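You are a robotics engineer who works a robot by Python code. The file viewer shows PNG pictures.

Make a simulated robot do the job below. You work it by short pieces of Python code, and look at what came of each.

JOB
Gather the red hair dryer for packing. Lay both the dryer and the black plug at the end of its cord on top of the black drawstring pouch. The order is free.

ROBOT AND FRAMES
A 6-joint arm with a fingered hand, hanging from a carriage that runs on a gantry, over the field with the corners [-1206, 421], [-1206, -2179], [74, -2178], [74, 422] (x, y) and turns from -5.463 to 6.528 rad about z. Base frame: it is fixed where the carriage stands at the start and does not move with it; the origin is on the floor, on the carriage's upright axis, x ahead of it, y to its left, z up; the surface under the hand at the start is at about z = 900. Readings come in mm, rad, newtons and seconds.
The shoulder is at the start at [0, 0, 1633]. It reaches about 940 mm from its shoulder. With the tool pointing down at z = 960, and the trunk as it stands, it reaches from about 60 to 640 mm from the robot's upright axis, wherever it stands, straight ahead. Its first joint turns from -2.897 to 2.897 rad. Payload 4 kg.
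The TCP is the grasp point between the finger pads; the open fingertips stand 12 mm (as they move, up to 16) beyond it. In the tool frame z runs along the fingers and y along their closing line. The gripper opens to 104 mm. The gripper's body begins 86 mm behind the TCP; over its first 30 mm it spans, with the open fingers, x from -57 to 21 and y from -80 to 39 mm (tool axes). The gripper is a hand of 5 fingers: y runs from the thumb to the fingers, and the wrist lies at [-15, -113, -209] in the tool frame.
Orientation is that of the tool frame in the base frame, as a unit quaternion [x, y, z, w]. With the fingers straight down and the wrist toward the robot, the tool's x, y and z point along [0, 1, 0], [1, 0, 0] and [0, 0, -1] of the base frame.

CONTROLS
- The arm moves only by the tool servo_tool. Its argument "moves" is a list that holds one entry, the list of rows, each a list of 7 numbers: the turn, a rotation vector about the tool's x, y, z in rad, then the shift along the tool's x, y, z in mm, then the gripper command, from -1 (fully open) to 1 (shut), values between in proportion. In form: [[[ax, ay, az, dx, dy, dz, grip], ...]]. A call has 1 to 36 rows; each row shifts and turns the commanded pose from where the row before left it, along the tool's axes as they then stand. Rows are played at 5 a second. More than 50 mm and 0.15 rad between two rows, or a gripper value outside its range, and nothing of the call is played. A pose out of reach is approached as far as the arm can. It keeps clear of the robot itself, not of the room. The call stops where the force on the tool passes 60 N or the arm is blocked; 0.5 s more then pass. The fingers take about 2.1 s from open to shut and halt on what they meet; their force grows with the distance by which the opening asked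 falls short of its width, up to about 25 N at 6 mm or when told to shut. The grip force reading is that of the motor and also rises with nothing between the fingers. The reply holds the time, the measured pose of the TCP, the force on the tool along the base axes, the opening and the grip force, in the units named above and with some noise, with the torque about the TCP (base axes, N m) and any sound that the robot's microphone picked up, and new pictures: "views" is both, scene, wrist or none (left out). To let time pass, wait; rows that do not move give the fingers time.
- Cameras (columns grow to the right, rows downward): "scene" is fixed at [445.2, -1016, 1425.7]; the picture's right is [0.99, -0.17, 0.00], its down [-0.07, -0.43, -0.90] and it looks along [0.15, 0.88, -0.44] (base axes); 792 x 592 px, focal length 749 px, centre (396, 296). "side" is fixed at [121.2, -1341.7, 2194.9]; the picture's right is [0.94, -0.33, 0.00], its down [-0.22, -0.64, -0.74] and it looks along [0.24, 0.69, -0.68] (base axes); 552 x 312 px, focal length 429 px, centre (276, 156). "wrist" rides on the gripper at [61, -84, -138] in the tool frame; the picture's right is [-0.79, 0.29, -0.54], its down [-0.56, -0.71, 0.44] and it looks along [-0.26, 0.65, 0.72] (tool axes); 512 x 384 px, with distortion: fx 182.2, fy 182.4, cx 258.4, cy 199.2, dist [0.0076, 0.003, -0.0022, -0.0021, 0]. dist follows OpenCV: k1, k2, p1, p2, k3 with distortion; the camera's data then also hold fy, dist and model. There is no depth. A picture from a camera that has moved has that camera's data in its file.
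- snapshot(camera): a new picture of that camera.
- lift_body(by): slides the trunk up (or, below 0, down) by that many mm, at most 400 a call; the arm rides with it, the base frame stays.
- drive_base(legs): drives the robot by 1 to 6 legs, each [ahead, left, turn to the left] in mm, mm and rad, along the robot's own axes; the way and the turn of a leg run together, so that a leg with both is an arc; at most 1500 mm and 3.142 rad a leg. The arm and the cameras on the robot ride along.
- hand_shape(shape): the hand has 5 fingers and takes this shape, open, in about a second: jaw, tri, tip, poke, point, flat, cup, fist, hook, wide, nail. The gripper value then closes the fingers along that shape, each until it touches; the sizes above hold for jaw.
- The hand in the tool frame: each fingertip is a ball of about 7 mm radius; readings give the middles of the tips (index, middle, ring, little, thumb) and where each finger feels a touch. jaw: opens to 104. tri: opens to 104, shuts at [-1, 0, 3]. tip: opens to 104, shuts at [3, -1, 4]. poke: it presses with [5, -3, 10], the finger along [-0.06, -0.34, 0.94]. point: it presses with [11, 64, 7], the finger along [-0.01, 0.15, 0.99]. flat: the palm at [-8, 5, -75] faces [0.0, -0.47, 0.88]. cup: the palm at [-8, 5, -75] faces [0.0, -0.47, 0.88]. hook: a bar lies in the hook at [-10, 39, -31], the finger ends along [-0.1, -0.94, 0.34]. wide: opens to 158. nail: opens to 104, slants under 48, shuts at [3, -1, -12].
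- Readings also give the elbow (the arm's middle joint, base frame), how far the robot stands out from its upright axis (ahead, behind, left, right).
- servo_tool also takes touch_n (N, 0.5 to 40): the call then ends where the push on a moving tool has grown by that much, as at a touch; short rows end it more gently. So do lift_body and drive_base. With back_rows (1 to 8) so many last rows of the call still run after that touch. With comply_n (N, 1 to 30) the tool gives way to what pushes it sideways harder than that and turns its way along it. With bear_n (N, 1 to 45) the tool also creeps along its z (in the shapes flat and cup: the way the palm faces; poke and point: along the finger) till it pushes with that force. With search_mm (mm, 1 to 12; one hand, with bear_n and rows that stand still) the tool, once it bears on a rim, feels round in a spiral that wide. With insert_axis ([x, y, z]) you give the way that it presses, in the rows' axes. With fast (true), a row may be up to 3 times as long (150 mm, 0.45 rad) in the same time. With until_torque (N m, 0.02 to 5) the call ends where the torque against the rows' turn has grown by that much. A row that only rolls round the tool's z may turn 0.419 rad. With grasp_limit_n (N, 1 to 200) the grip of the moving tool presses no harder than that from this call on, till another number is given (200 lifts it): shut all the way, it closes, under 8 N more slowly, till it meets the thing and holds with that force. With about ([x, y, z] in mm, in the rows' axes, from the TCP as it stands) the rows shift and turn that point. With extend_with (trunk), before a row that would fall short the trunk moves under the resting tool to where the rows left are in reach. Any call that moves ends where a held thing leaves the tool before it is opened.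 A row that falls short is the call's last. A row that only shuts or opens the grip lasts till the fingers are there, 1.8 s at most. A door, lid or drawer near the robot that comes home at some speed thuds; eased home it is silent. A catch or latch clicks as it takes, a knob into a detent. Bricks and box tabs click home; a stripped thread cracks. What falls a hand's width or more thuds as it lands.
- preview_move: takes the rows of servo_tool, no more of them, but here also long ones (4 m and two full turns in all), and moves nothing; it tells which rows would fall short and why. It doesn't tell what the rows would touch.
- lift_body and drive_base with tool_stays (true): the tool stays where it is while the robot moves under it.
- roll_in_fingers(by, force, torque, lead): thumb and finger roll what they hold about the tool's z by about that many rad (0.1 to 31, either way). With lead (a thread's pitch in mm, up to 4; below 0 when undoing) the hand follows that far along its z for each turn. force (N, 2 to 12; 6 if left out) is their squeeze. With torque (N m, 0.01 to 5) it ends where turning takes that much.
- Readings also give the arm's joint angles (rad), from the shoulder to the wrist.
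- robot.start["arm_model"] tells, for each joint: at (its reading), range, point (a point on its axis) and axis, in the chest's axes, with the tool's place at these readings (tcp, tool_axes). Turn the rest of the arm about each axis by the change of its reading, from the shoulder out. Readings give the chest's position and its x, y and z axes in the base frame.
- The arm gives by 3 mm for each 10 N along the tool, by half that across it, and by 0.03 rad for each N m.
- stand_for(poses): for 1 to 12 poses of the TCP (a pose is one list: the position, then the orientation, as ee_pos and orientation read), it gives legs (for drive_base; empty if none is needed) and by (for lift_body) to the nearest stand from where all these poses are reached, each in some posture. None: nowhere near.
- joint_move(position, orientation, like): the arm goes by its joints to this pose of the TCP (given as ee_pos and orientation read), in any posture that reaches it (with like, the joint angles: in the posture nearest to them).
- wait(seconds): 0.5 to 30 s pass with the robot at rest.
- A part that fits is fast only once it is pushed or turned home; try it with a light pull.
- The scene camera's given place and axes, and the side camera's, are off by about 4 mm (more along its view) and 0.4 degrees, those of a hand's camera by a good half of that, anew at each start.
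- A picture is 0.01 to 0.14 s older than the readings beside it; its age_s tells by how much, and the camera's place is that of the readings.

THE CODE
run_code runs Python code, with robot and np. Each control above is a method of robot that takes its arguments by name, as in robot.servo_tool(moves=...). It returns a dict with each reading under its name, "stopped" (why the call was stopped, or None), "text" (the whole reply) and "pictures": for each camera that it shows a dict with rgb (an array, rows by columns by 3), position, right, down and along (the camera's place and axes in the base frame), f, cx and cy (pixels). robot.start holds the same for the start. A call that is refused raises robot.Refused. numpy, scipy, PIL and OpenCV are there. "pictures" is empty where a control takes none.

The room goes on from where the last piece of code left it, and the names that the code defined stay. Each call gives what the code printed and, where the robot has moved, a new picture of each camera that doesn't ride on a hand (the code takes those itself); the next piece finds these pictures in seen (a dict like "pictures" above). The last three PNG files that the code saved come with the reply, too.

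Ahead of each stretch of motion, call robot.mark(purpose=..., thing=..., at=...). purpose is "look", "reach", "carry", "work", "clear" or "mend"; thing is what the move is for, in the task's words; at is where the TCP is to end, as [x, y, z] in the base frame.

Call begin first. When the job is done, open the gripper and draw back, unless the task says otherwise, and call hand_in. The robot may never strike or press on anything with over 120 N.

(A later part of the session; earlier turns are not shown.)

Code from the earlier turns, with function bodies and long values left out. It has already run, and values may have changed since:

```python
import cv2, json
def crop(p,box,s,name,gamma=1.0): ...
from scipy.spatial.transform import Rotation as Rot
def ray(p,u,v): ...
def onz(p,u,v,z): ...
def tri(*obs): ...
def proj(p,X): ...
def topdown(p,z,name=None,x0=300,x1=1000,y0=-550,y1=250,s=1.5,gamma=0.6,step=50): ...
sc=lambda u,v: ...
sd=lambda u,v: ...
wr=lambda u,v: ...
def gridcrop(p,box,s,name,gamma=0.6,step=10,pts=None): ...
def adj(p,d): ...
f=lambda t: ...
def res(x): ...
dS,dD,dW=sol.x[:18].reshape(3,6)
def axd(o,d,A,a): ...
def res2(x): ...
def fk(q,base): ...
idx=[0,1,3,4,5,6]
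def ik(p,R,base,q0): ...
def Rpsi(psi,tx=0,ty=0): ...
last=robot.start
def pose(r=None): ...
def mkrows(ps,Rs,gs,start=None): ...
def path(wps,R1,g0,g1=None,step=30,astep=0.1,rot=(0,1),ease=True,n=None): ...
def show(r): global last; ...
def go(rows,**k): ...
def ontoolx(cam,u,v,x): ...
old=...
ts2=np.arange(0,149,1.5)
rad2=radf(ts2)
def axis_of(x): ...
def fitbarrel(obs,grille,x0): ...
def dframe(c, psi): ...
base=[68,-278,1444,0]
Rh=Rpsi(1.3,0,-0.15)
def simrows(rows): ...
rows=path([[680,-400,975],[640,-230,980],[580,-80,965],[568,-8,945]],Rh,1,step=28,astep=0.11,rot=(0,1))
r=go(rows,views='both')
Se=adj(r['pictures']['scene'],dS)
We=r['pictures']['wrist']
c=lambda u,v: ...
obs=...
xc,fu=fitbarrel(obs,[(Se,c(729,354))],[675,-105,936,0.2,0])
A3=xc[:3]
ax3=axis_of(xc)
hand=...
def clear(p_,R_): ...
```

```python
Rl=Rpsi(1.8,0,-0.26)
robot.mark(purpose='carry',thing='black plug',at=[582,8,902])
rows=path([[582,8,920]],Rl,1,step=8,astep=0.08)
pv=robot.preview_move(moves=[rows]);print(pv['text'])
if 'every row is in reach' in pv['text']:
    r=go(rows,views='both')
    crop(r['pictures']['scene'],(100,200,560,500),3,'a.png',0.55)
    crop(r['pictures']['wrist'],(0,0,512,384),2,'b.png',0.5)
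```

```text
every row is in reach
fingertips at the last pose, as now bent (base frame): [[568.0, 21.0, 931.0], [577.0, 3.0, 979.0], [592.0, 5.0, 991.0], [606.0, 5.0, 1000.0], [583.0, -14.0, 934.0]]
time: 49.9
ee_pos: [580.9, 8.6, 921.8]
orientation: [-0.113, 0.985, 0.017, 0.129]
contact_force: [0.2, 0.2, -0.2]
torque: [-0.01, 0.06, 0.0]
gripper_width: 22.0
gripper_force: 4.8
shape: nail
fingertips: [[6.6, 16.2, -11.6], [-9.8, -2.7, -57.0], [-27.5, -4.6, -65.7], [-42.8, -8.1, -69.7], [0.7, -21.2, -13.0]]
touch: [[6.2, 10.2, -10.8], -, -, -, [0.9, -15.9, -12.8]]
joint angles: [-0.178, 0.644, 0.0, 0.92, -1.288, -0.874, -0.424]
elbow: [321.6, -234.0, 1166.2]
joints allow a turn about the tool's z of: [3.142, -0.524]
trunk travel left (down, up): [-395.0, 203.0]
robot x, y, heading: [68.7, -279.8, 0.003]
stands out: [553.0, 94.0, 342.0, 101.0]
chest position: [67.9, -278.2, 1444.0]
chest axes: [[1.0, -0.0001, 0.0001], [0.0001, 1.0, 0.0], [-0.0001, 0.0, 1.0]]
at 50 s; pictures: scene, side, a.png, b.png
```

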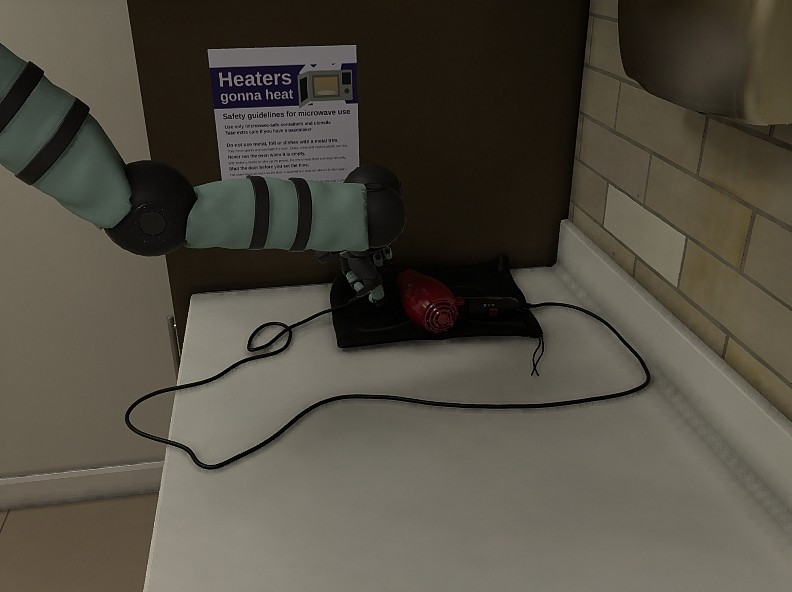

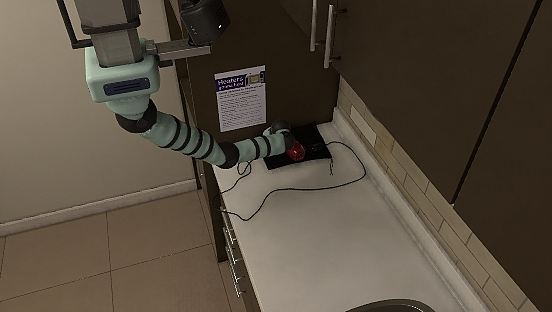

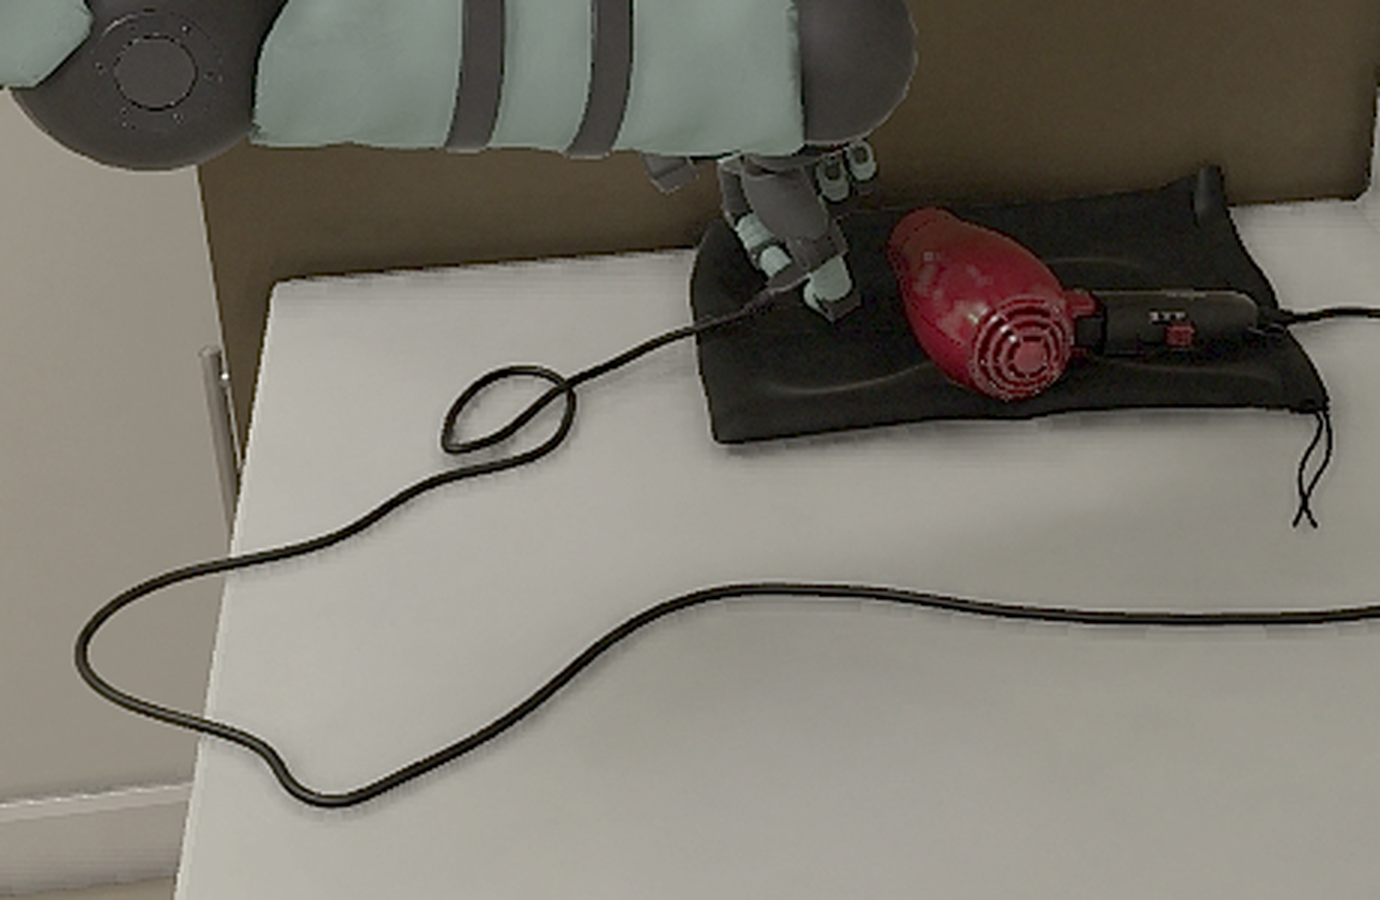

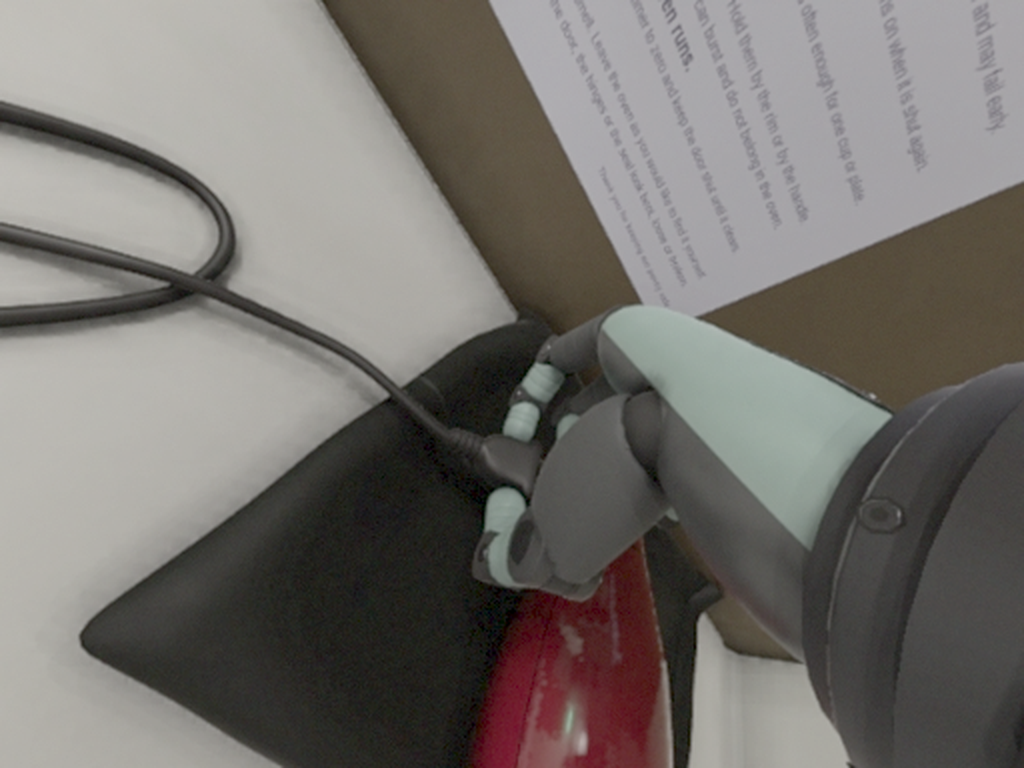

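```python
p,R=pose()
rows=path([p+[0,0,-24]],R,1,step=3.5,ease=False)
r=go(rows,touch_n=2,views='both')
crop(r['pictures']['scene'],(280,230,480,370),6,'a.png',0.5)
crop(r['pictures']['wrist'],(120,120,380,340),4,'b.png',0.45)
```

```text
time: 51.7
ee_pos: [581.0, 7.7, 898.8]
orientation: [-0.113, 0.985, 0.017, 0.128]
contact_force: [0.0, 0.1, 0.6]
torque: [0.01, 0.04, -0.04]
gripper_width: 23.2
gripper_force: 5.2
shape: nail
fingertips: [[6.9, 15.8, -12.5], [-9.8, -2.7, -57.0], [-27.5, -4.6, -65.7], [-42.8, -8.1, -69.7], [0.9, -19.9, -13.1]]
touch: [[6.9, 11.6, -12.0], -, -, -, [0.1, -15.8, -12.9]]
joint angles: [-0.183, 0.634, 0.0, 0.852, -1.197, -0.85, -0.536]
elbow: [315.6, -232.5, 1165.2]
joints allow a turn about the tool's z of: [2.967, -0.524]
trunk travel left (down, up): [-395.0, 203.0]
robot x, y, heading: [68.7, -279.8, 0.003]
stands out: [552.0, 94.0, 342.0, 101.0]
chest position: [67.9, -278.1, 1444.0]
chest axes: [[1.0, -0.0001, 0.0001], [0.0001, 1.0, 0.0], [-0.0001, 0.0, 1.0]]
at 52 s; pictures: scene, side, a.png, b.png
```

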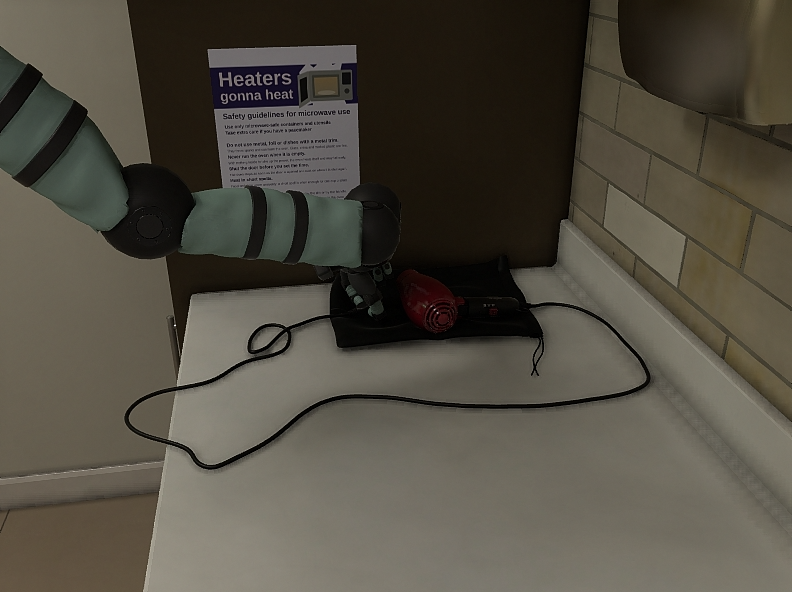

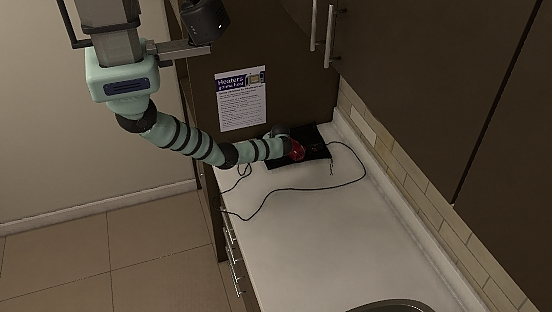

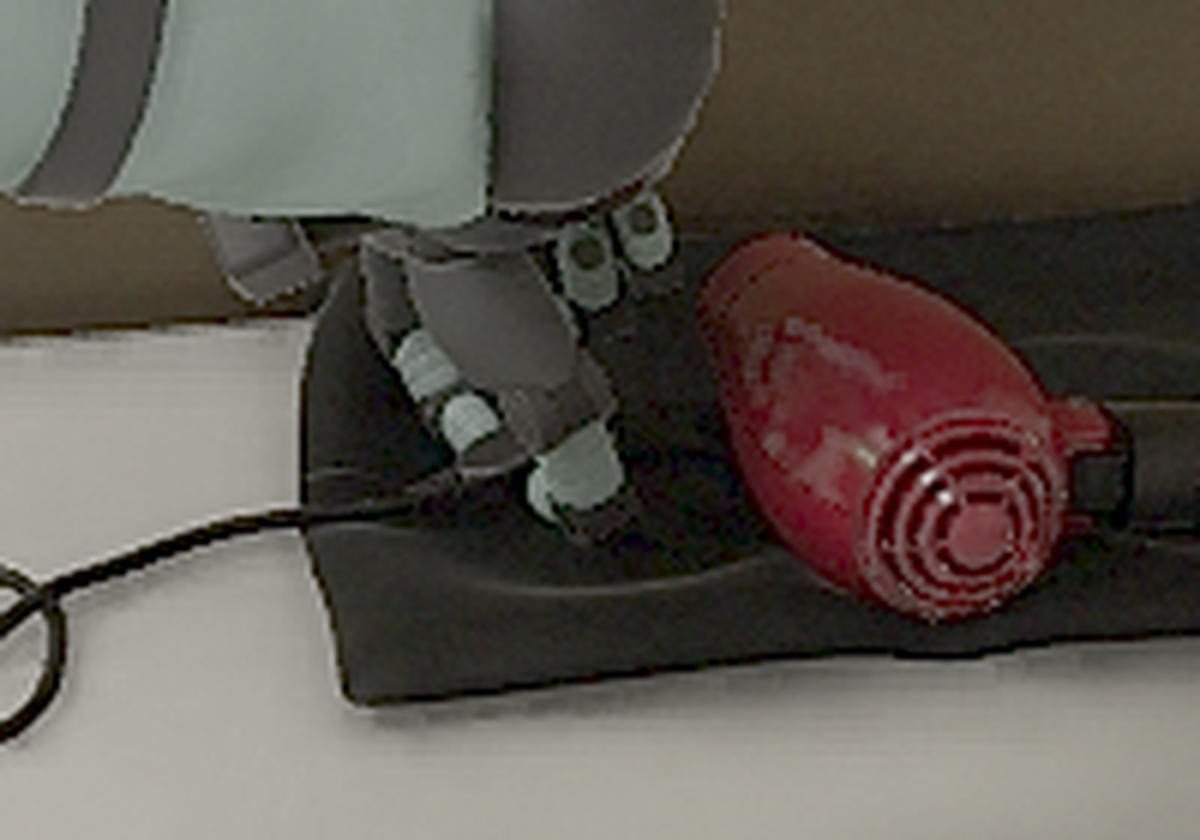

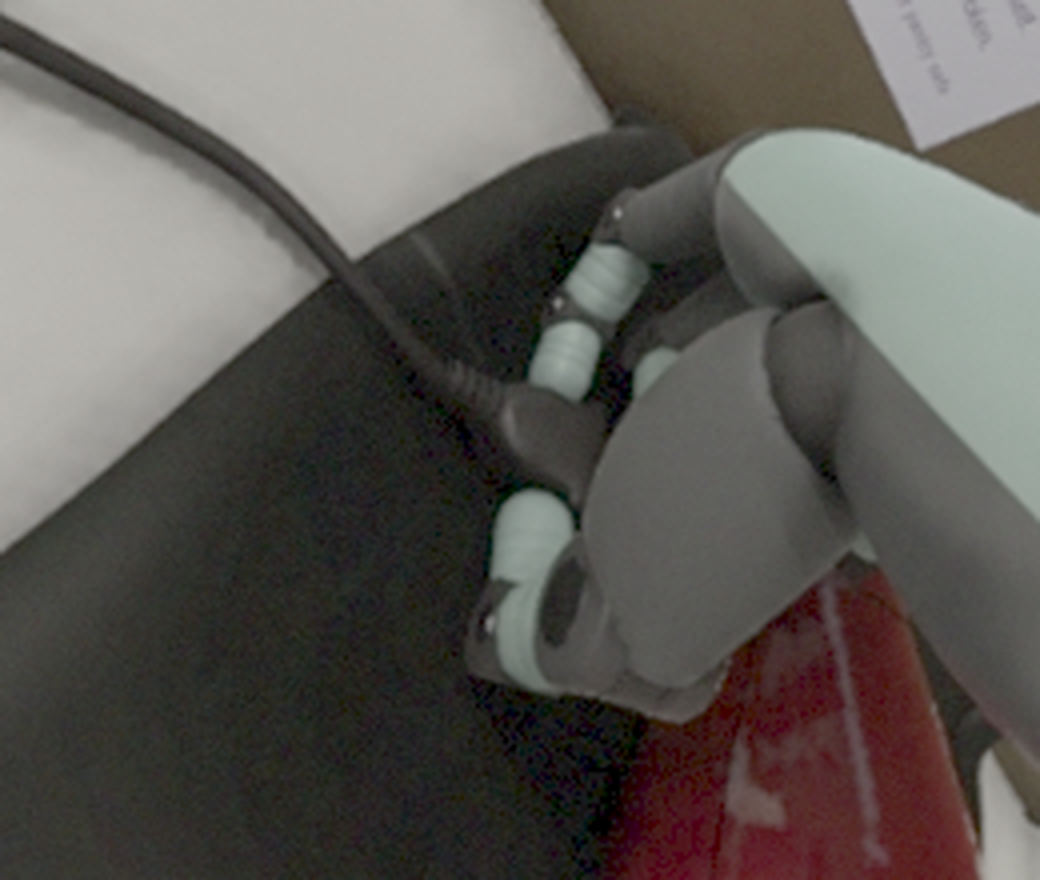

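```python
robot.mark(purpose='clear',thing='black plug',at=[565,-10,985])
p,R=pose()
rows=mkrows([p,p,p+[0,0,1],p+[0,0,2]],[R]*4,[0.55,0.42,0.3,0.22])
r=go(rows,views='wrist')
crop(r['pictures']['wrist'],(120,120,380,340),4,'b.png',0.45)
```

```text
time: 53.2
ee_pos: [580.1, 8.0, 900.8]
orientation: [-0.113, 0.985, 0.018, 0.128]
contact_force: [0.3, 0.4, 0.5]
torque: [0.04, 0.04, -0.01]
gripper_width: 41.1
gripper_force: 0.1
shape: nail
fingertips: [[8.7, 26.9, -12.2], [-9.8, -4.0, -47.6], [-26.0, -7.7, -55.1], [-41.3, -10.2, -61.5], [1.6, -28.0, -13.5]]
joint angles: [-0.182, 0.634, 0.0, 0.862, -1.208, -0.853, -0.524]
elbow: [315.6, -232.5, 1165.2]
joints allow a turn about the tool's z of: [2.967, -0.524]
trunk travel left (down, up): [-395.0, 203.0]
robot x, y, heading: [68.7, -279.8, 0.003]
stands out: [552.0, 94.0, 348.0, 101.0]
chest position: [67.9, -278.2, 1443.9]
chest axes: [[1.0, 0.0, 0.0], [0.0, 1.0, 0.0], [0.0, 0.0, 1.0]]
at 53 s; pictures: scene, side, b.png
```

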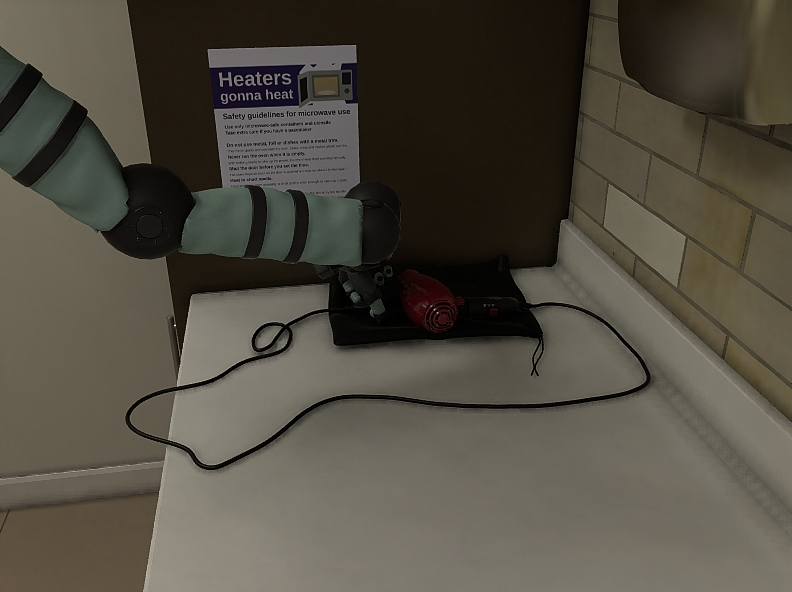

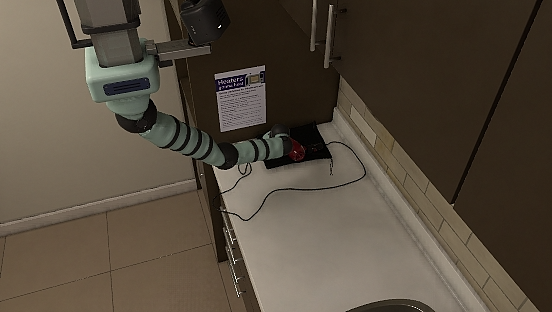

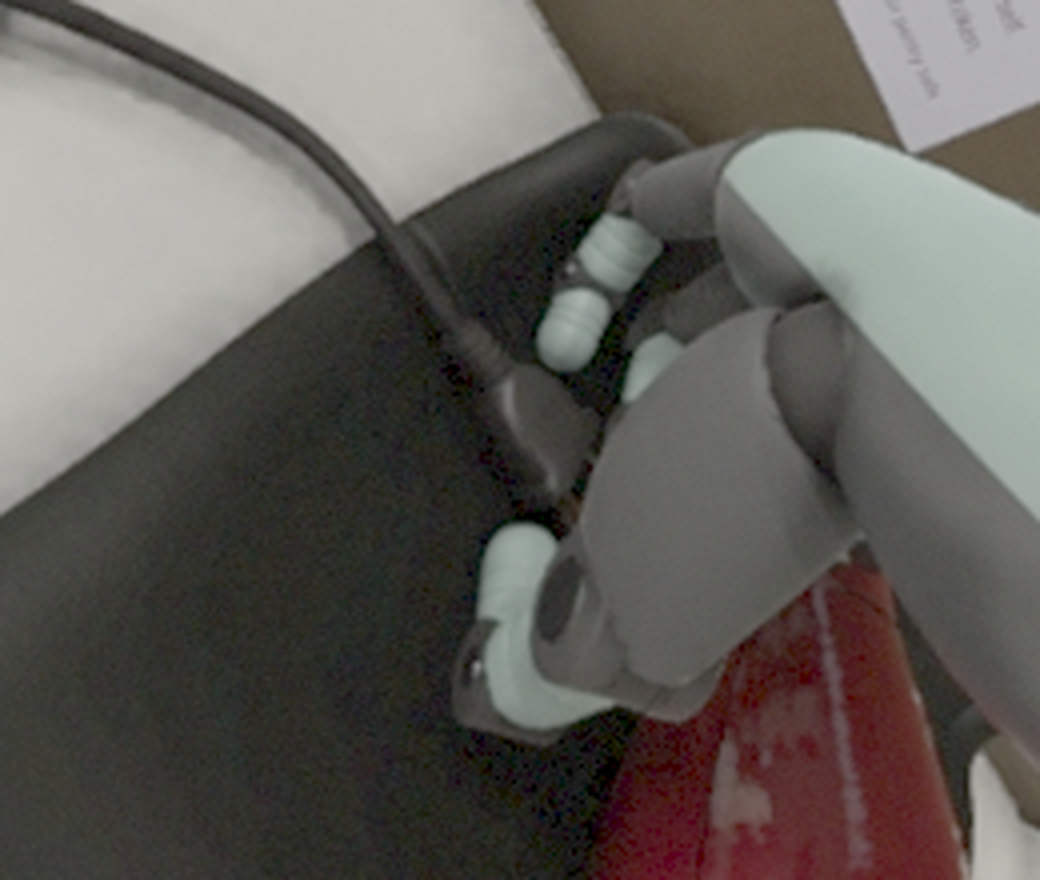

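```python
robot.mark(purpose='clear',thing='black plug',at=[520,-150,1040])
p,R=pose()
rows=path([p+[-2,0,35],[560,-50,995],[520,-150,1040]],Rpsi(0.5,0,-0.1),0.22,step=22,astep=0.11,rot=(0.12,1))
n=len(rows)
for i,w in enumerate(rows): w[6]=float(0.22-1.22*np.clip((i+1-0.3*n)/(0.6*n),0,1))
pv=robot.preview_move(moves=[rows]);print(n,pv['text'])
if 'every row is in reach' in pv['text']:
    r=go(rows,views='both');Sf=r['pictures']['scene'];Wf=r['pictures']['wrist']
    crop(Sf,(300,230,580,380),5,'a.png',0.45)
    crop(Wf,(0,0,512,384),2,'b.png',0.5)
```

```text
17 would fall short: row 9, 10, 11, 13, 15 (row 9: joint 4 at its end (1 is at the shoulder); short by 19.0 mm and 0.105 rad; another posture of the arm reaches the last pose; with extend_with the robot looks for a place from which the rows are in reach)
fingertips at the last pose, as now bent (base frame): [[541.0, -129.0, 1050.0], [520.0, -156.0, 1087.0], [524.0, -172.0, 1097.0], [529.0, -186.0, 1105.0], [495.0, -161.0, 1052.0]]
at 53 s; pictures: scene, side
```

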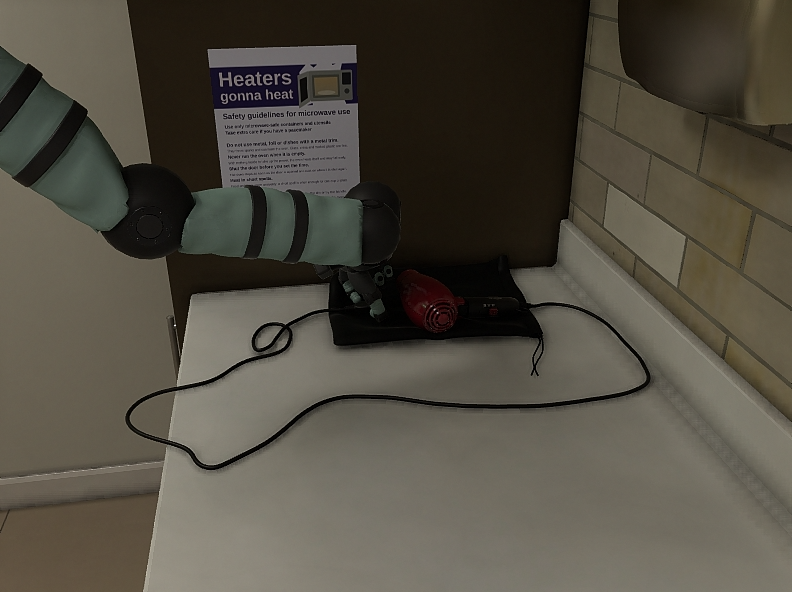

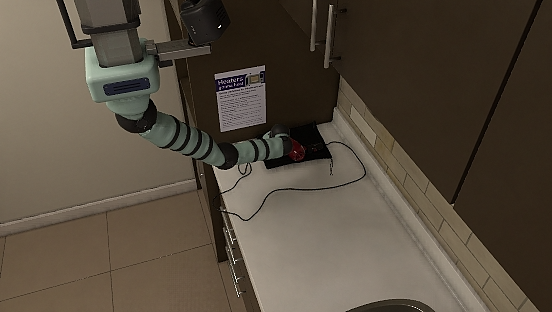

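```python
p,R=pose();best=None
for wps,psi,ty in (([p+[-1,0,30],[572,-25,965],[540,-130,1030]],0.2,-0.2),([p+[-1,0,30],[575,-10,965],[550,-110,1025]],0.3,-0.25)):
    rows=path(wps,Rpsi(psi,0,ty),0.22,step=22,astep=0.125,rot=(0.1,1))
    o=simrows(rows)
    pp,RR=p.copy(),R.copy();cl=[]
    for w in rows:
        pp=pp+RR@np.array(w[3:6]);RR=RR@Rot.from_rotvec(w[:3]).as_matrix();cl.append(clear(pp,RR).min())
    pv=robot.preview_move(moves=[rows])['text'].split('\n')[0]
    print(len(rows),o[:,6].min(),o[:,-1].max(),min(cl),pv)
    if best is None and 'every row is in reach' in pv and min(cl)>5 and o[:,6].min()>-1.44: best=(rows,wps[-1])
if best:
    rows=best[0];n=len(rows)
    for i,w in enumerate(rows): w[6]=float(0.22-1.22*np.clip((i+1-0.45*n)/(0.5*n),0,1))
    robot.mark(purpose='clear',thing='black plug',at=[float(v) for v in best[1]])
    r=go(rows,views='both');Sf=r['pictures']['scene'];Wf=r['pictures']['wrist']
    crop(Sf,(300,230,580,380),5,'a.png',0.45)
    crop(Wf,(0,0,512,384),2,'b.png',0.5)
```

```text
18 -1.30188335091998 26.365786840362997 16.49585772398213 would fall short: row 13, 14, 15, 18 (row 13: the arm can't take that pose from this posture; short by 5.0 mm and 0.035 rad; another posture of the arm reaches the last pose; with extend_with the robot looks for a place from which the rows are in reach)
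17 -1.29190824440367 17.74064124598056 16.172528526050296 would fall short: row 15, 16, 17 (row 15: joint 4 at its end (1 is at the shoulder); short by 10.0 mm and 0.07 rad; the last pose is in reach with the trunk moved by -50.0 mm; with extend_with the robot looks for a place from which the rows are in reach)
at 53 s; pictures: scene, side
```

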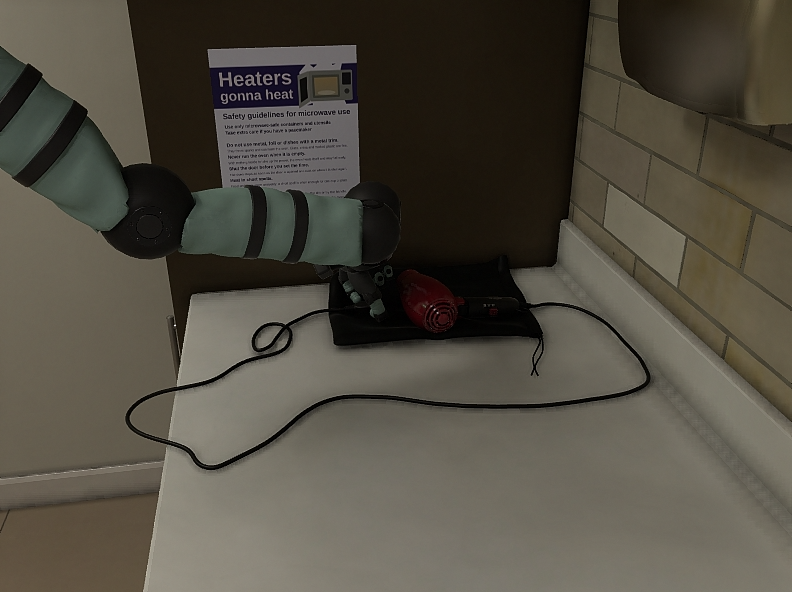

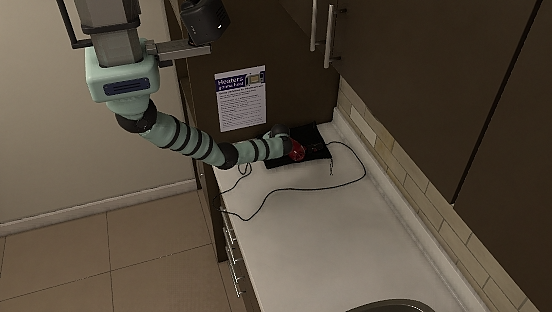

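```python
robot.mark(purpose='clear',thing='black plug',at=[545,-70,1050])
show(robot.lift_body(by=145))
base=[68,-278,last['chest position'][2],0]
p,R=pose()
rows=path([[545,-70,p[2]+4]],Rpsi(1.2,0,-0.26),0.22,-1,n=8)
pv=robot.preview_move(moves=[rows]);print(pv['text'])
if 'every row is in reach' in pv['text']:
    r=go(rows,views='both');Sf=r['pictures']['scene'];Wf=r['pictures']['wrist']
    crop(Sf,(300,230,580,380),5,'a.png',0.45)
    crop(Wf,(0,0,512,384),2,'b.png',0.5)
```

```text
time: 55.5
ee_pos: [581.7, 6.6, 1045.4]
orientation: [-0.114, 0.985, 0.017, 0.128]
contact_force: [-1.1, 0.0, 0.7]
torque: [0.04, -0.01, -0.01]
gripper_width: 40.6
gripper_force: 0.0
shape: nail
fingertips: [[8.0, 26.9, -12.1], [-9.8, -4.0, -47.6], [-26.0, -7.7, -55.1], [-41.3, -10.2, -61.5], [0.6, -29.3, -13.2]]
joint angles: [-0.182, 0.634, 0.0, 0.866, -1.213, -0.855, -0.518]
elbow: [314.9, -233.2, 1305.1]
trunk travel left (down, up): [-540.0, 58.0]
robot x, y, heading: [68.7, -279.8, 0.003]
stands out: [552.0, 94.0, 348.0, 101.0]
chest position: [67.7, -279.3, 1587.8]
chest axes: [[1.0, -0.0001, 0.0], [0.0001, 1.0, 0.0], [0.0, 0.0, 1.0]]
every row is in reach
fingertips at the last pose, as now bent (base frame): [[544.0, -40.0, 1059.0], [540.0, -72.0, 1097.0], [551.0, -81.0, 1109.0], [563.0, -88.0, 1120.0], [530.0, -95.0, 1062.0]]
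time: 57.6
ee_pos: [543.3, -69.9, 1050.9]
orientation: [0.182, 0.975, -0.022, 0.127]
contact_force: [-0.2, -0.5, -0.6]
torque: [-0.01, -0.02, 0.02]
gripper_width: 92.5
gripper_force: 0.0
shape: nail
fingertips: [[10.4, 52.4, 5.1], [-9.8, -4.0, -47.6], [-26.0, -7.7, -55.1], [-41.3, -10.2, -61.5], [0.3, -52.8, 4.0]]
joint angles: [-0.127, 0.223, 0.0, 1.567, -0.984, -1.021, -0.124]
elbow: [183.9, -262.9, 1231.4]
joints allow a turn about the tool's z of: [1.745, -0.349]
trunk travel left (down, up): [-540.0, 58.0]
robot x, y, heading: [68.7, -279.8, 0.003]
stands out: [525.0, 94.0, 272.0, 101.0]
chest position: [67.7, -279.3, 1587.9]
chest axes: [[1.0, -0.0001, 0.0], [0.0001, 1.0, 0.0], [0.0, 0.0, 1.0]]
at 58 s; pictures: scene, side, a.png, b.png
```

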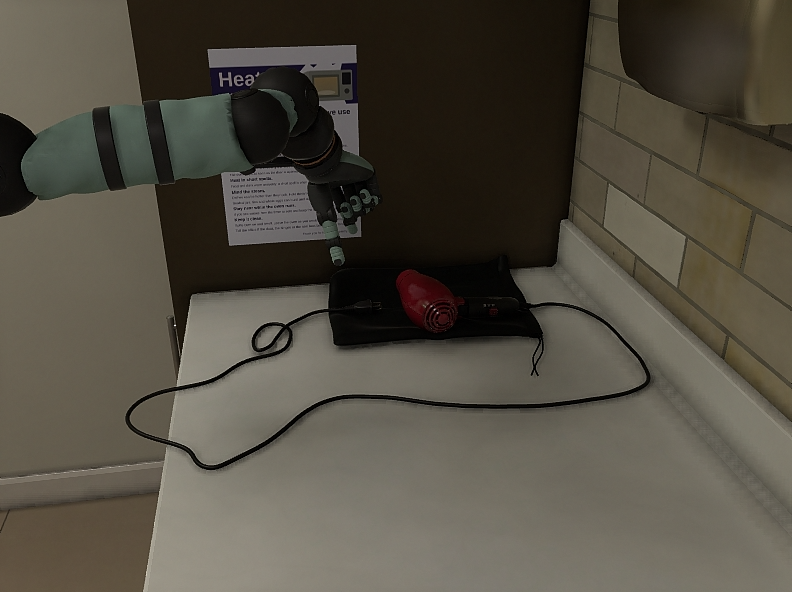

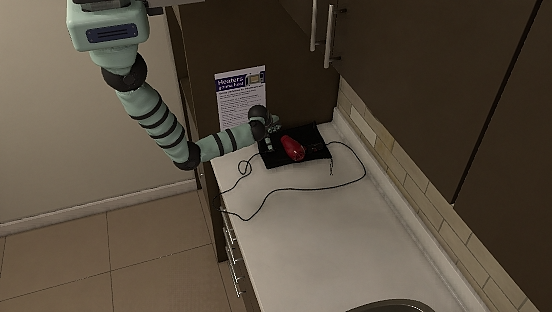

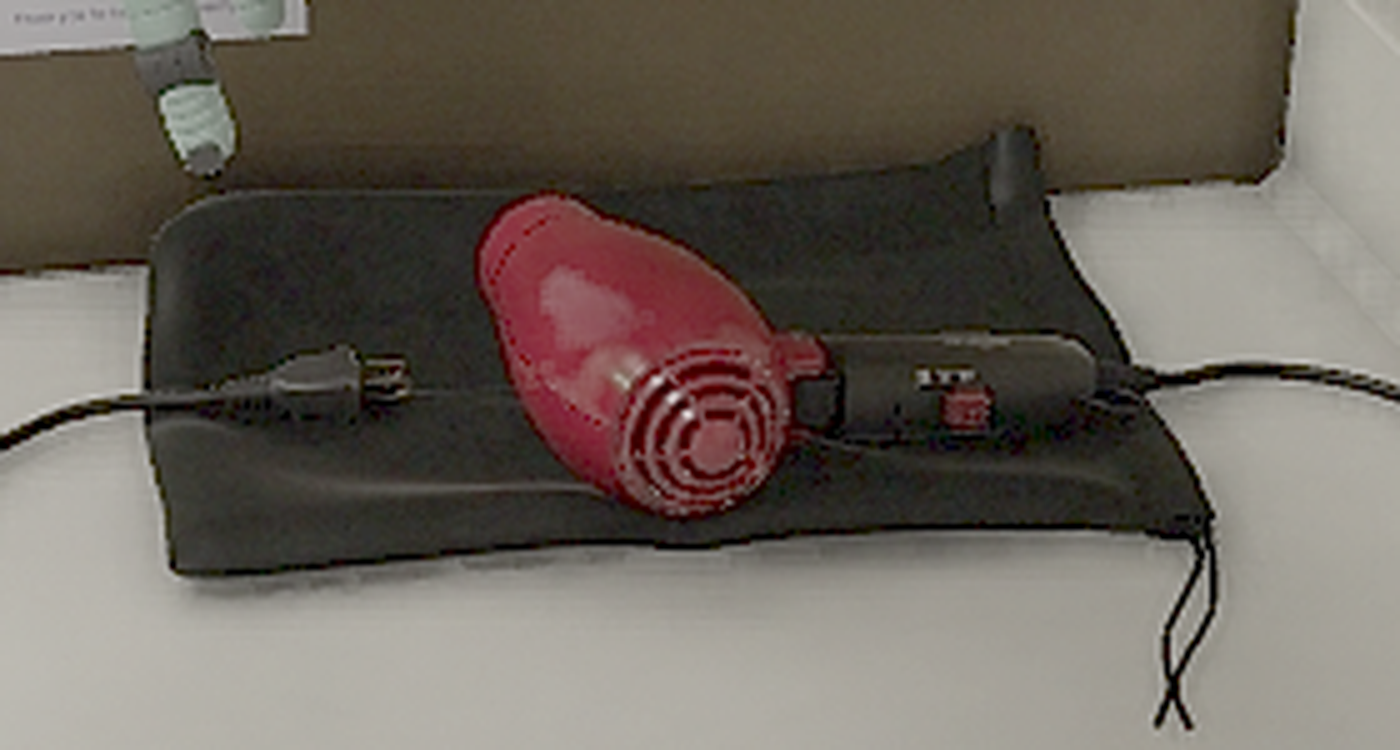

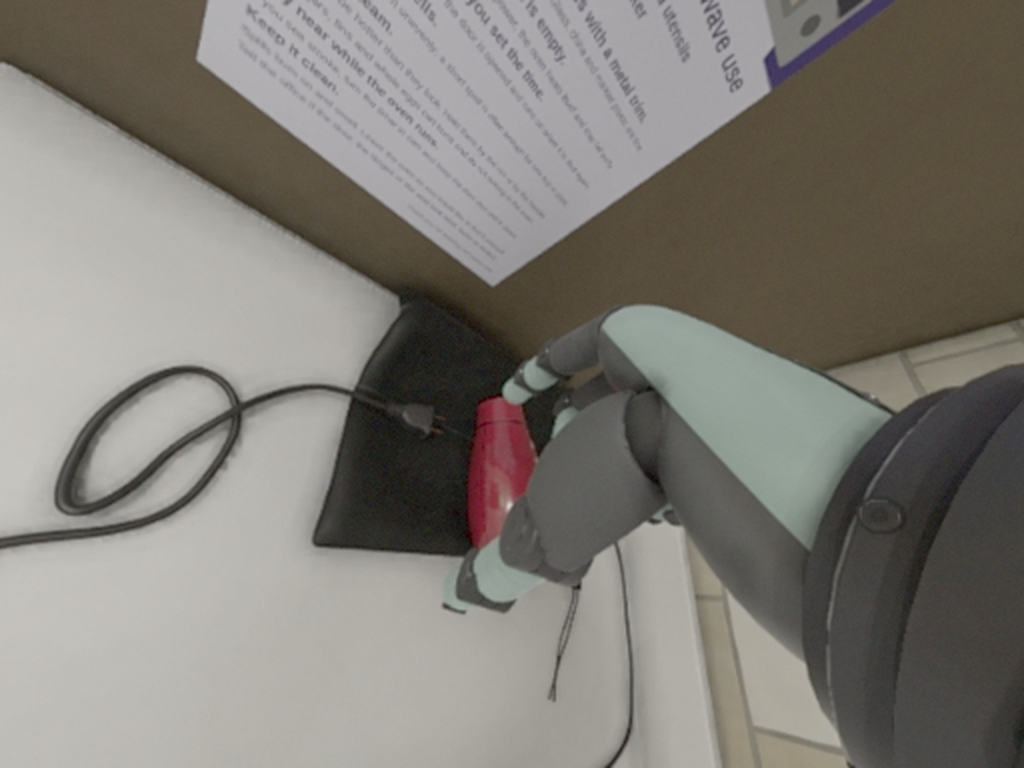

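```python
Sg=adj(Sf,dS)
print('plug',tri((Sg,300+320/5,230+385/5),(Wf,418/2,418/2)),'prongs',tri((Sg,300+400/5,230+380/5),(Wf,442/2,425/2)))
print('NL',tri((Sg,300+176/5,230+574/5),(Wf,314/2,544/2)),old['NL'],'NR',onz(Sg,300+1212/5,230+520/5,909),old['NR'])
show(robot.wait(seconds=5))
Sh=robot.snapshot(camera='scene')['pictures']['scene'];Wh=robot.snapshot(camera='wrist')['pictures']['wrist']
dd=np.abs(cv2.GaussianBlur(Sh['rgb'].astype(float),(3,3),0)-cv2.GaussianBlur(Sf['rgb'].astype(float),(3,3),0)).max(2)
print('changed px below the hand',(dd[275:]>20).sum())
crop(Wh,(160,160,270,280),9,'a.png',0.45)
topdown(adj(Sh,dS),908,'b.png',200,950,-400,160,1.6,gamma=0.5)
```

```text
plug (array([569.8,   6.4, 909.3]), [0.2, 0.2]) prongs (array([595.1,   8.9, 907.6]), [0.1, 0.1])
NL (array([515.6, -98.1, 907.5]), [0.1, 0.1]) [ 513.69 -108.    906.  ] NR [ 808.99 -122.88  909.  ] [ 815.06 -109.9   909.  ]
time: 65.0
ee_pos: [543.1, -69.7, 1050.7]
orientation: [0.181, 0.975, -0.022, 0.127]
contact_force: [-0.3, 0.4, 0.1]
mean force: [-0.01, 0.03, 0.03]
torque: [0.04, -0.02, -0.01]
gripper_width: 96.2
gripper_force: 0.1
shape: nail
fingertips: [[10.9, 56.8, 3.3], [-9.8, -4.0, -47.6], [-26.0, -7.7, -55.1], [-41.3, -10.2, -61.5], [0.1, -60.6, 2.2]]
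joint angles: [-0.127, 0.223, 0.0, 1.566, -0.986, -1.021, -0.126]
elbow: [183.9, -262.9, 1231.4]
trunk travel left (down, up): [-540.0, 58.0]
robot x, y, heading: [68.7, -279.8, 0.003]
stands out: [525.0, 94.0, 277.0, 101.0]
chest position: [67.7, -279.3, 1587.9]
chest axes: [[1.0, -0.0001, 0.0], [0.0001, 1.0, 0.0], [0.0, 0.0, 1.0]]
changed px below the hand 0
at 66 s; pictures: scene, side, a.png, b.png
```

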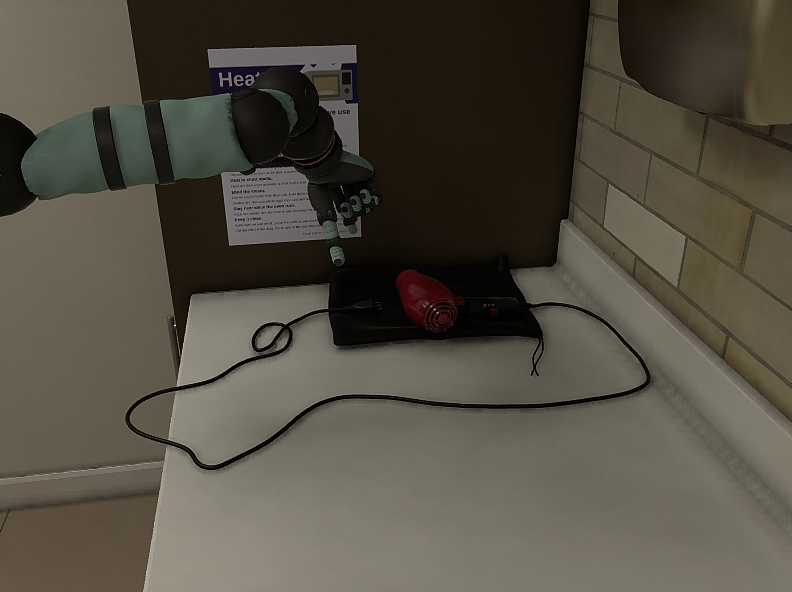

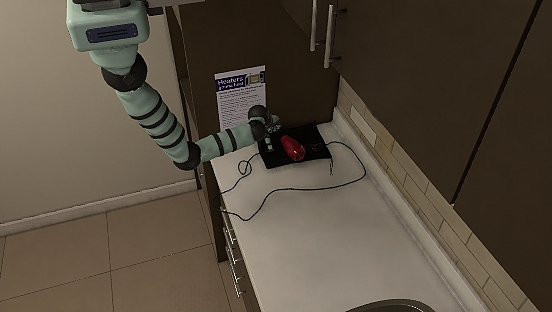

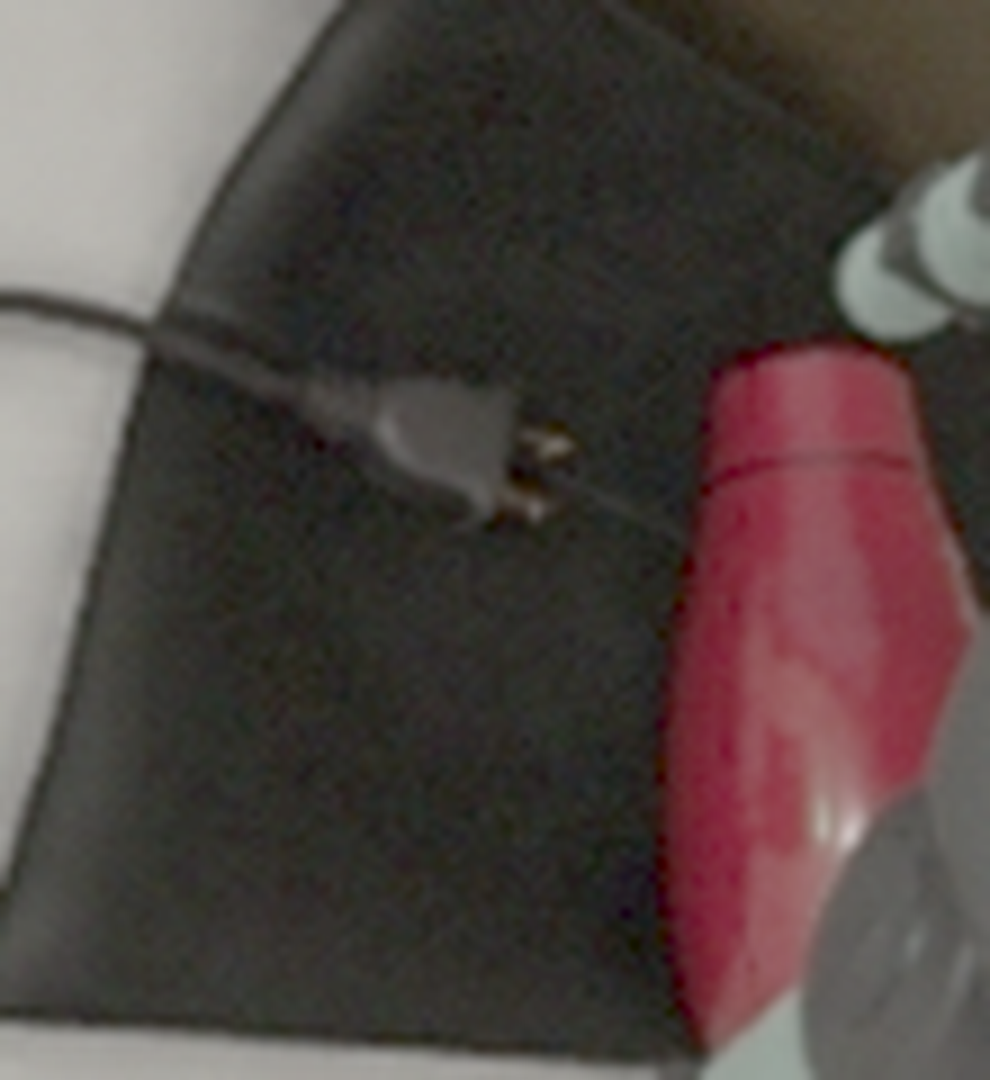

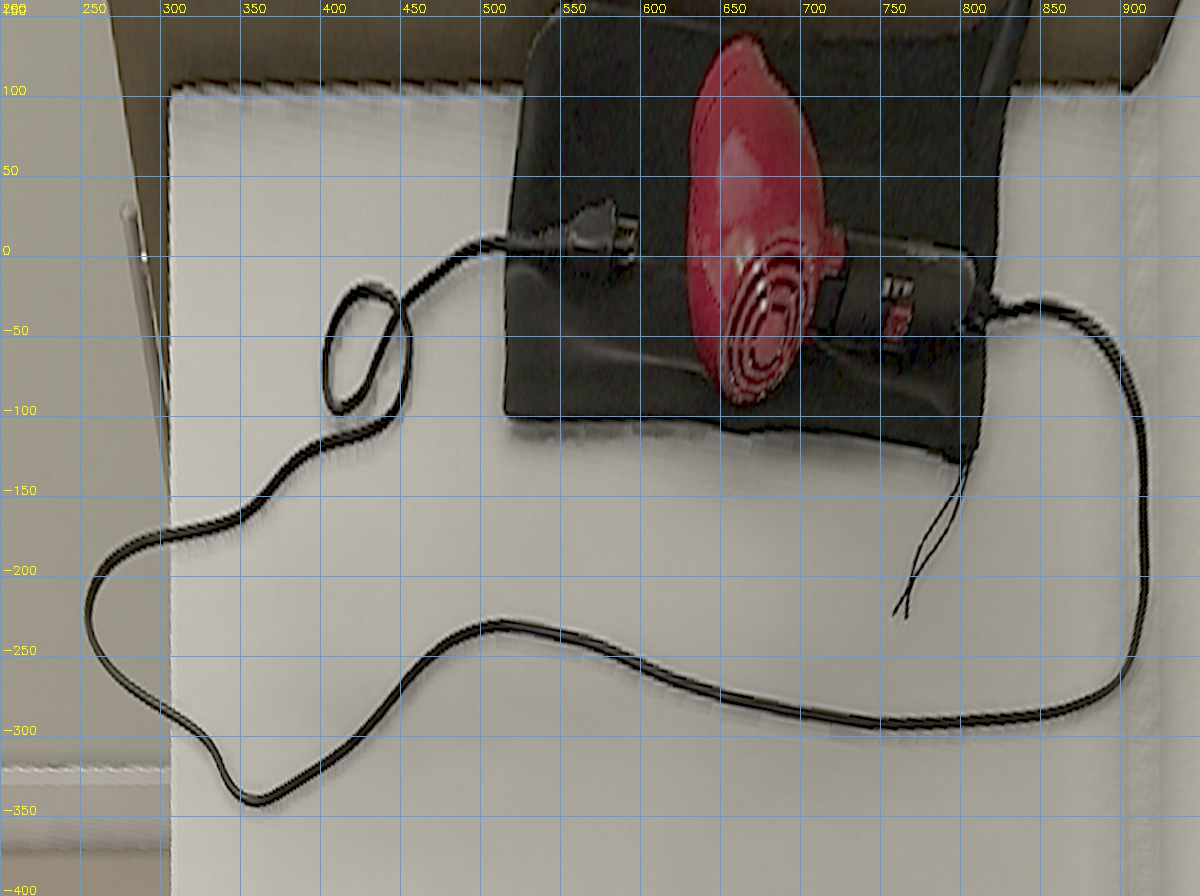

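Request:
hand_in()

```text
Handed in.
```

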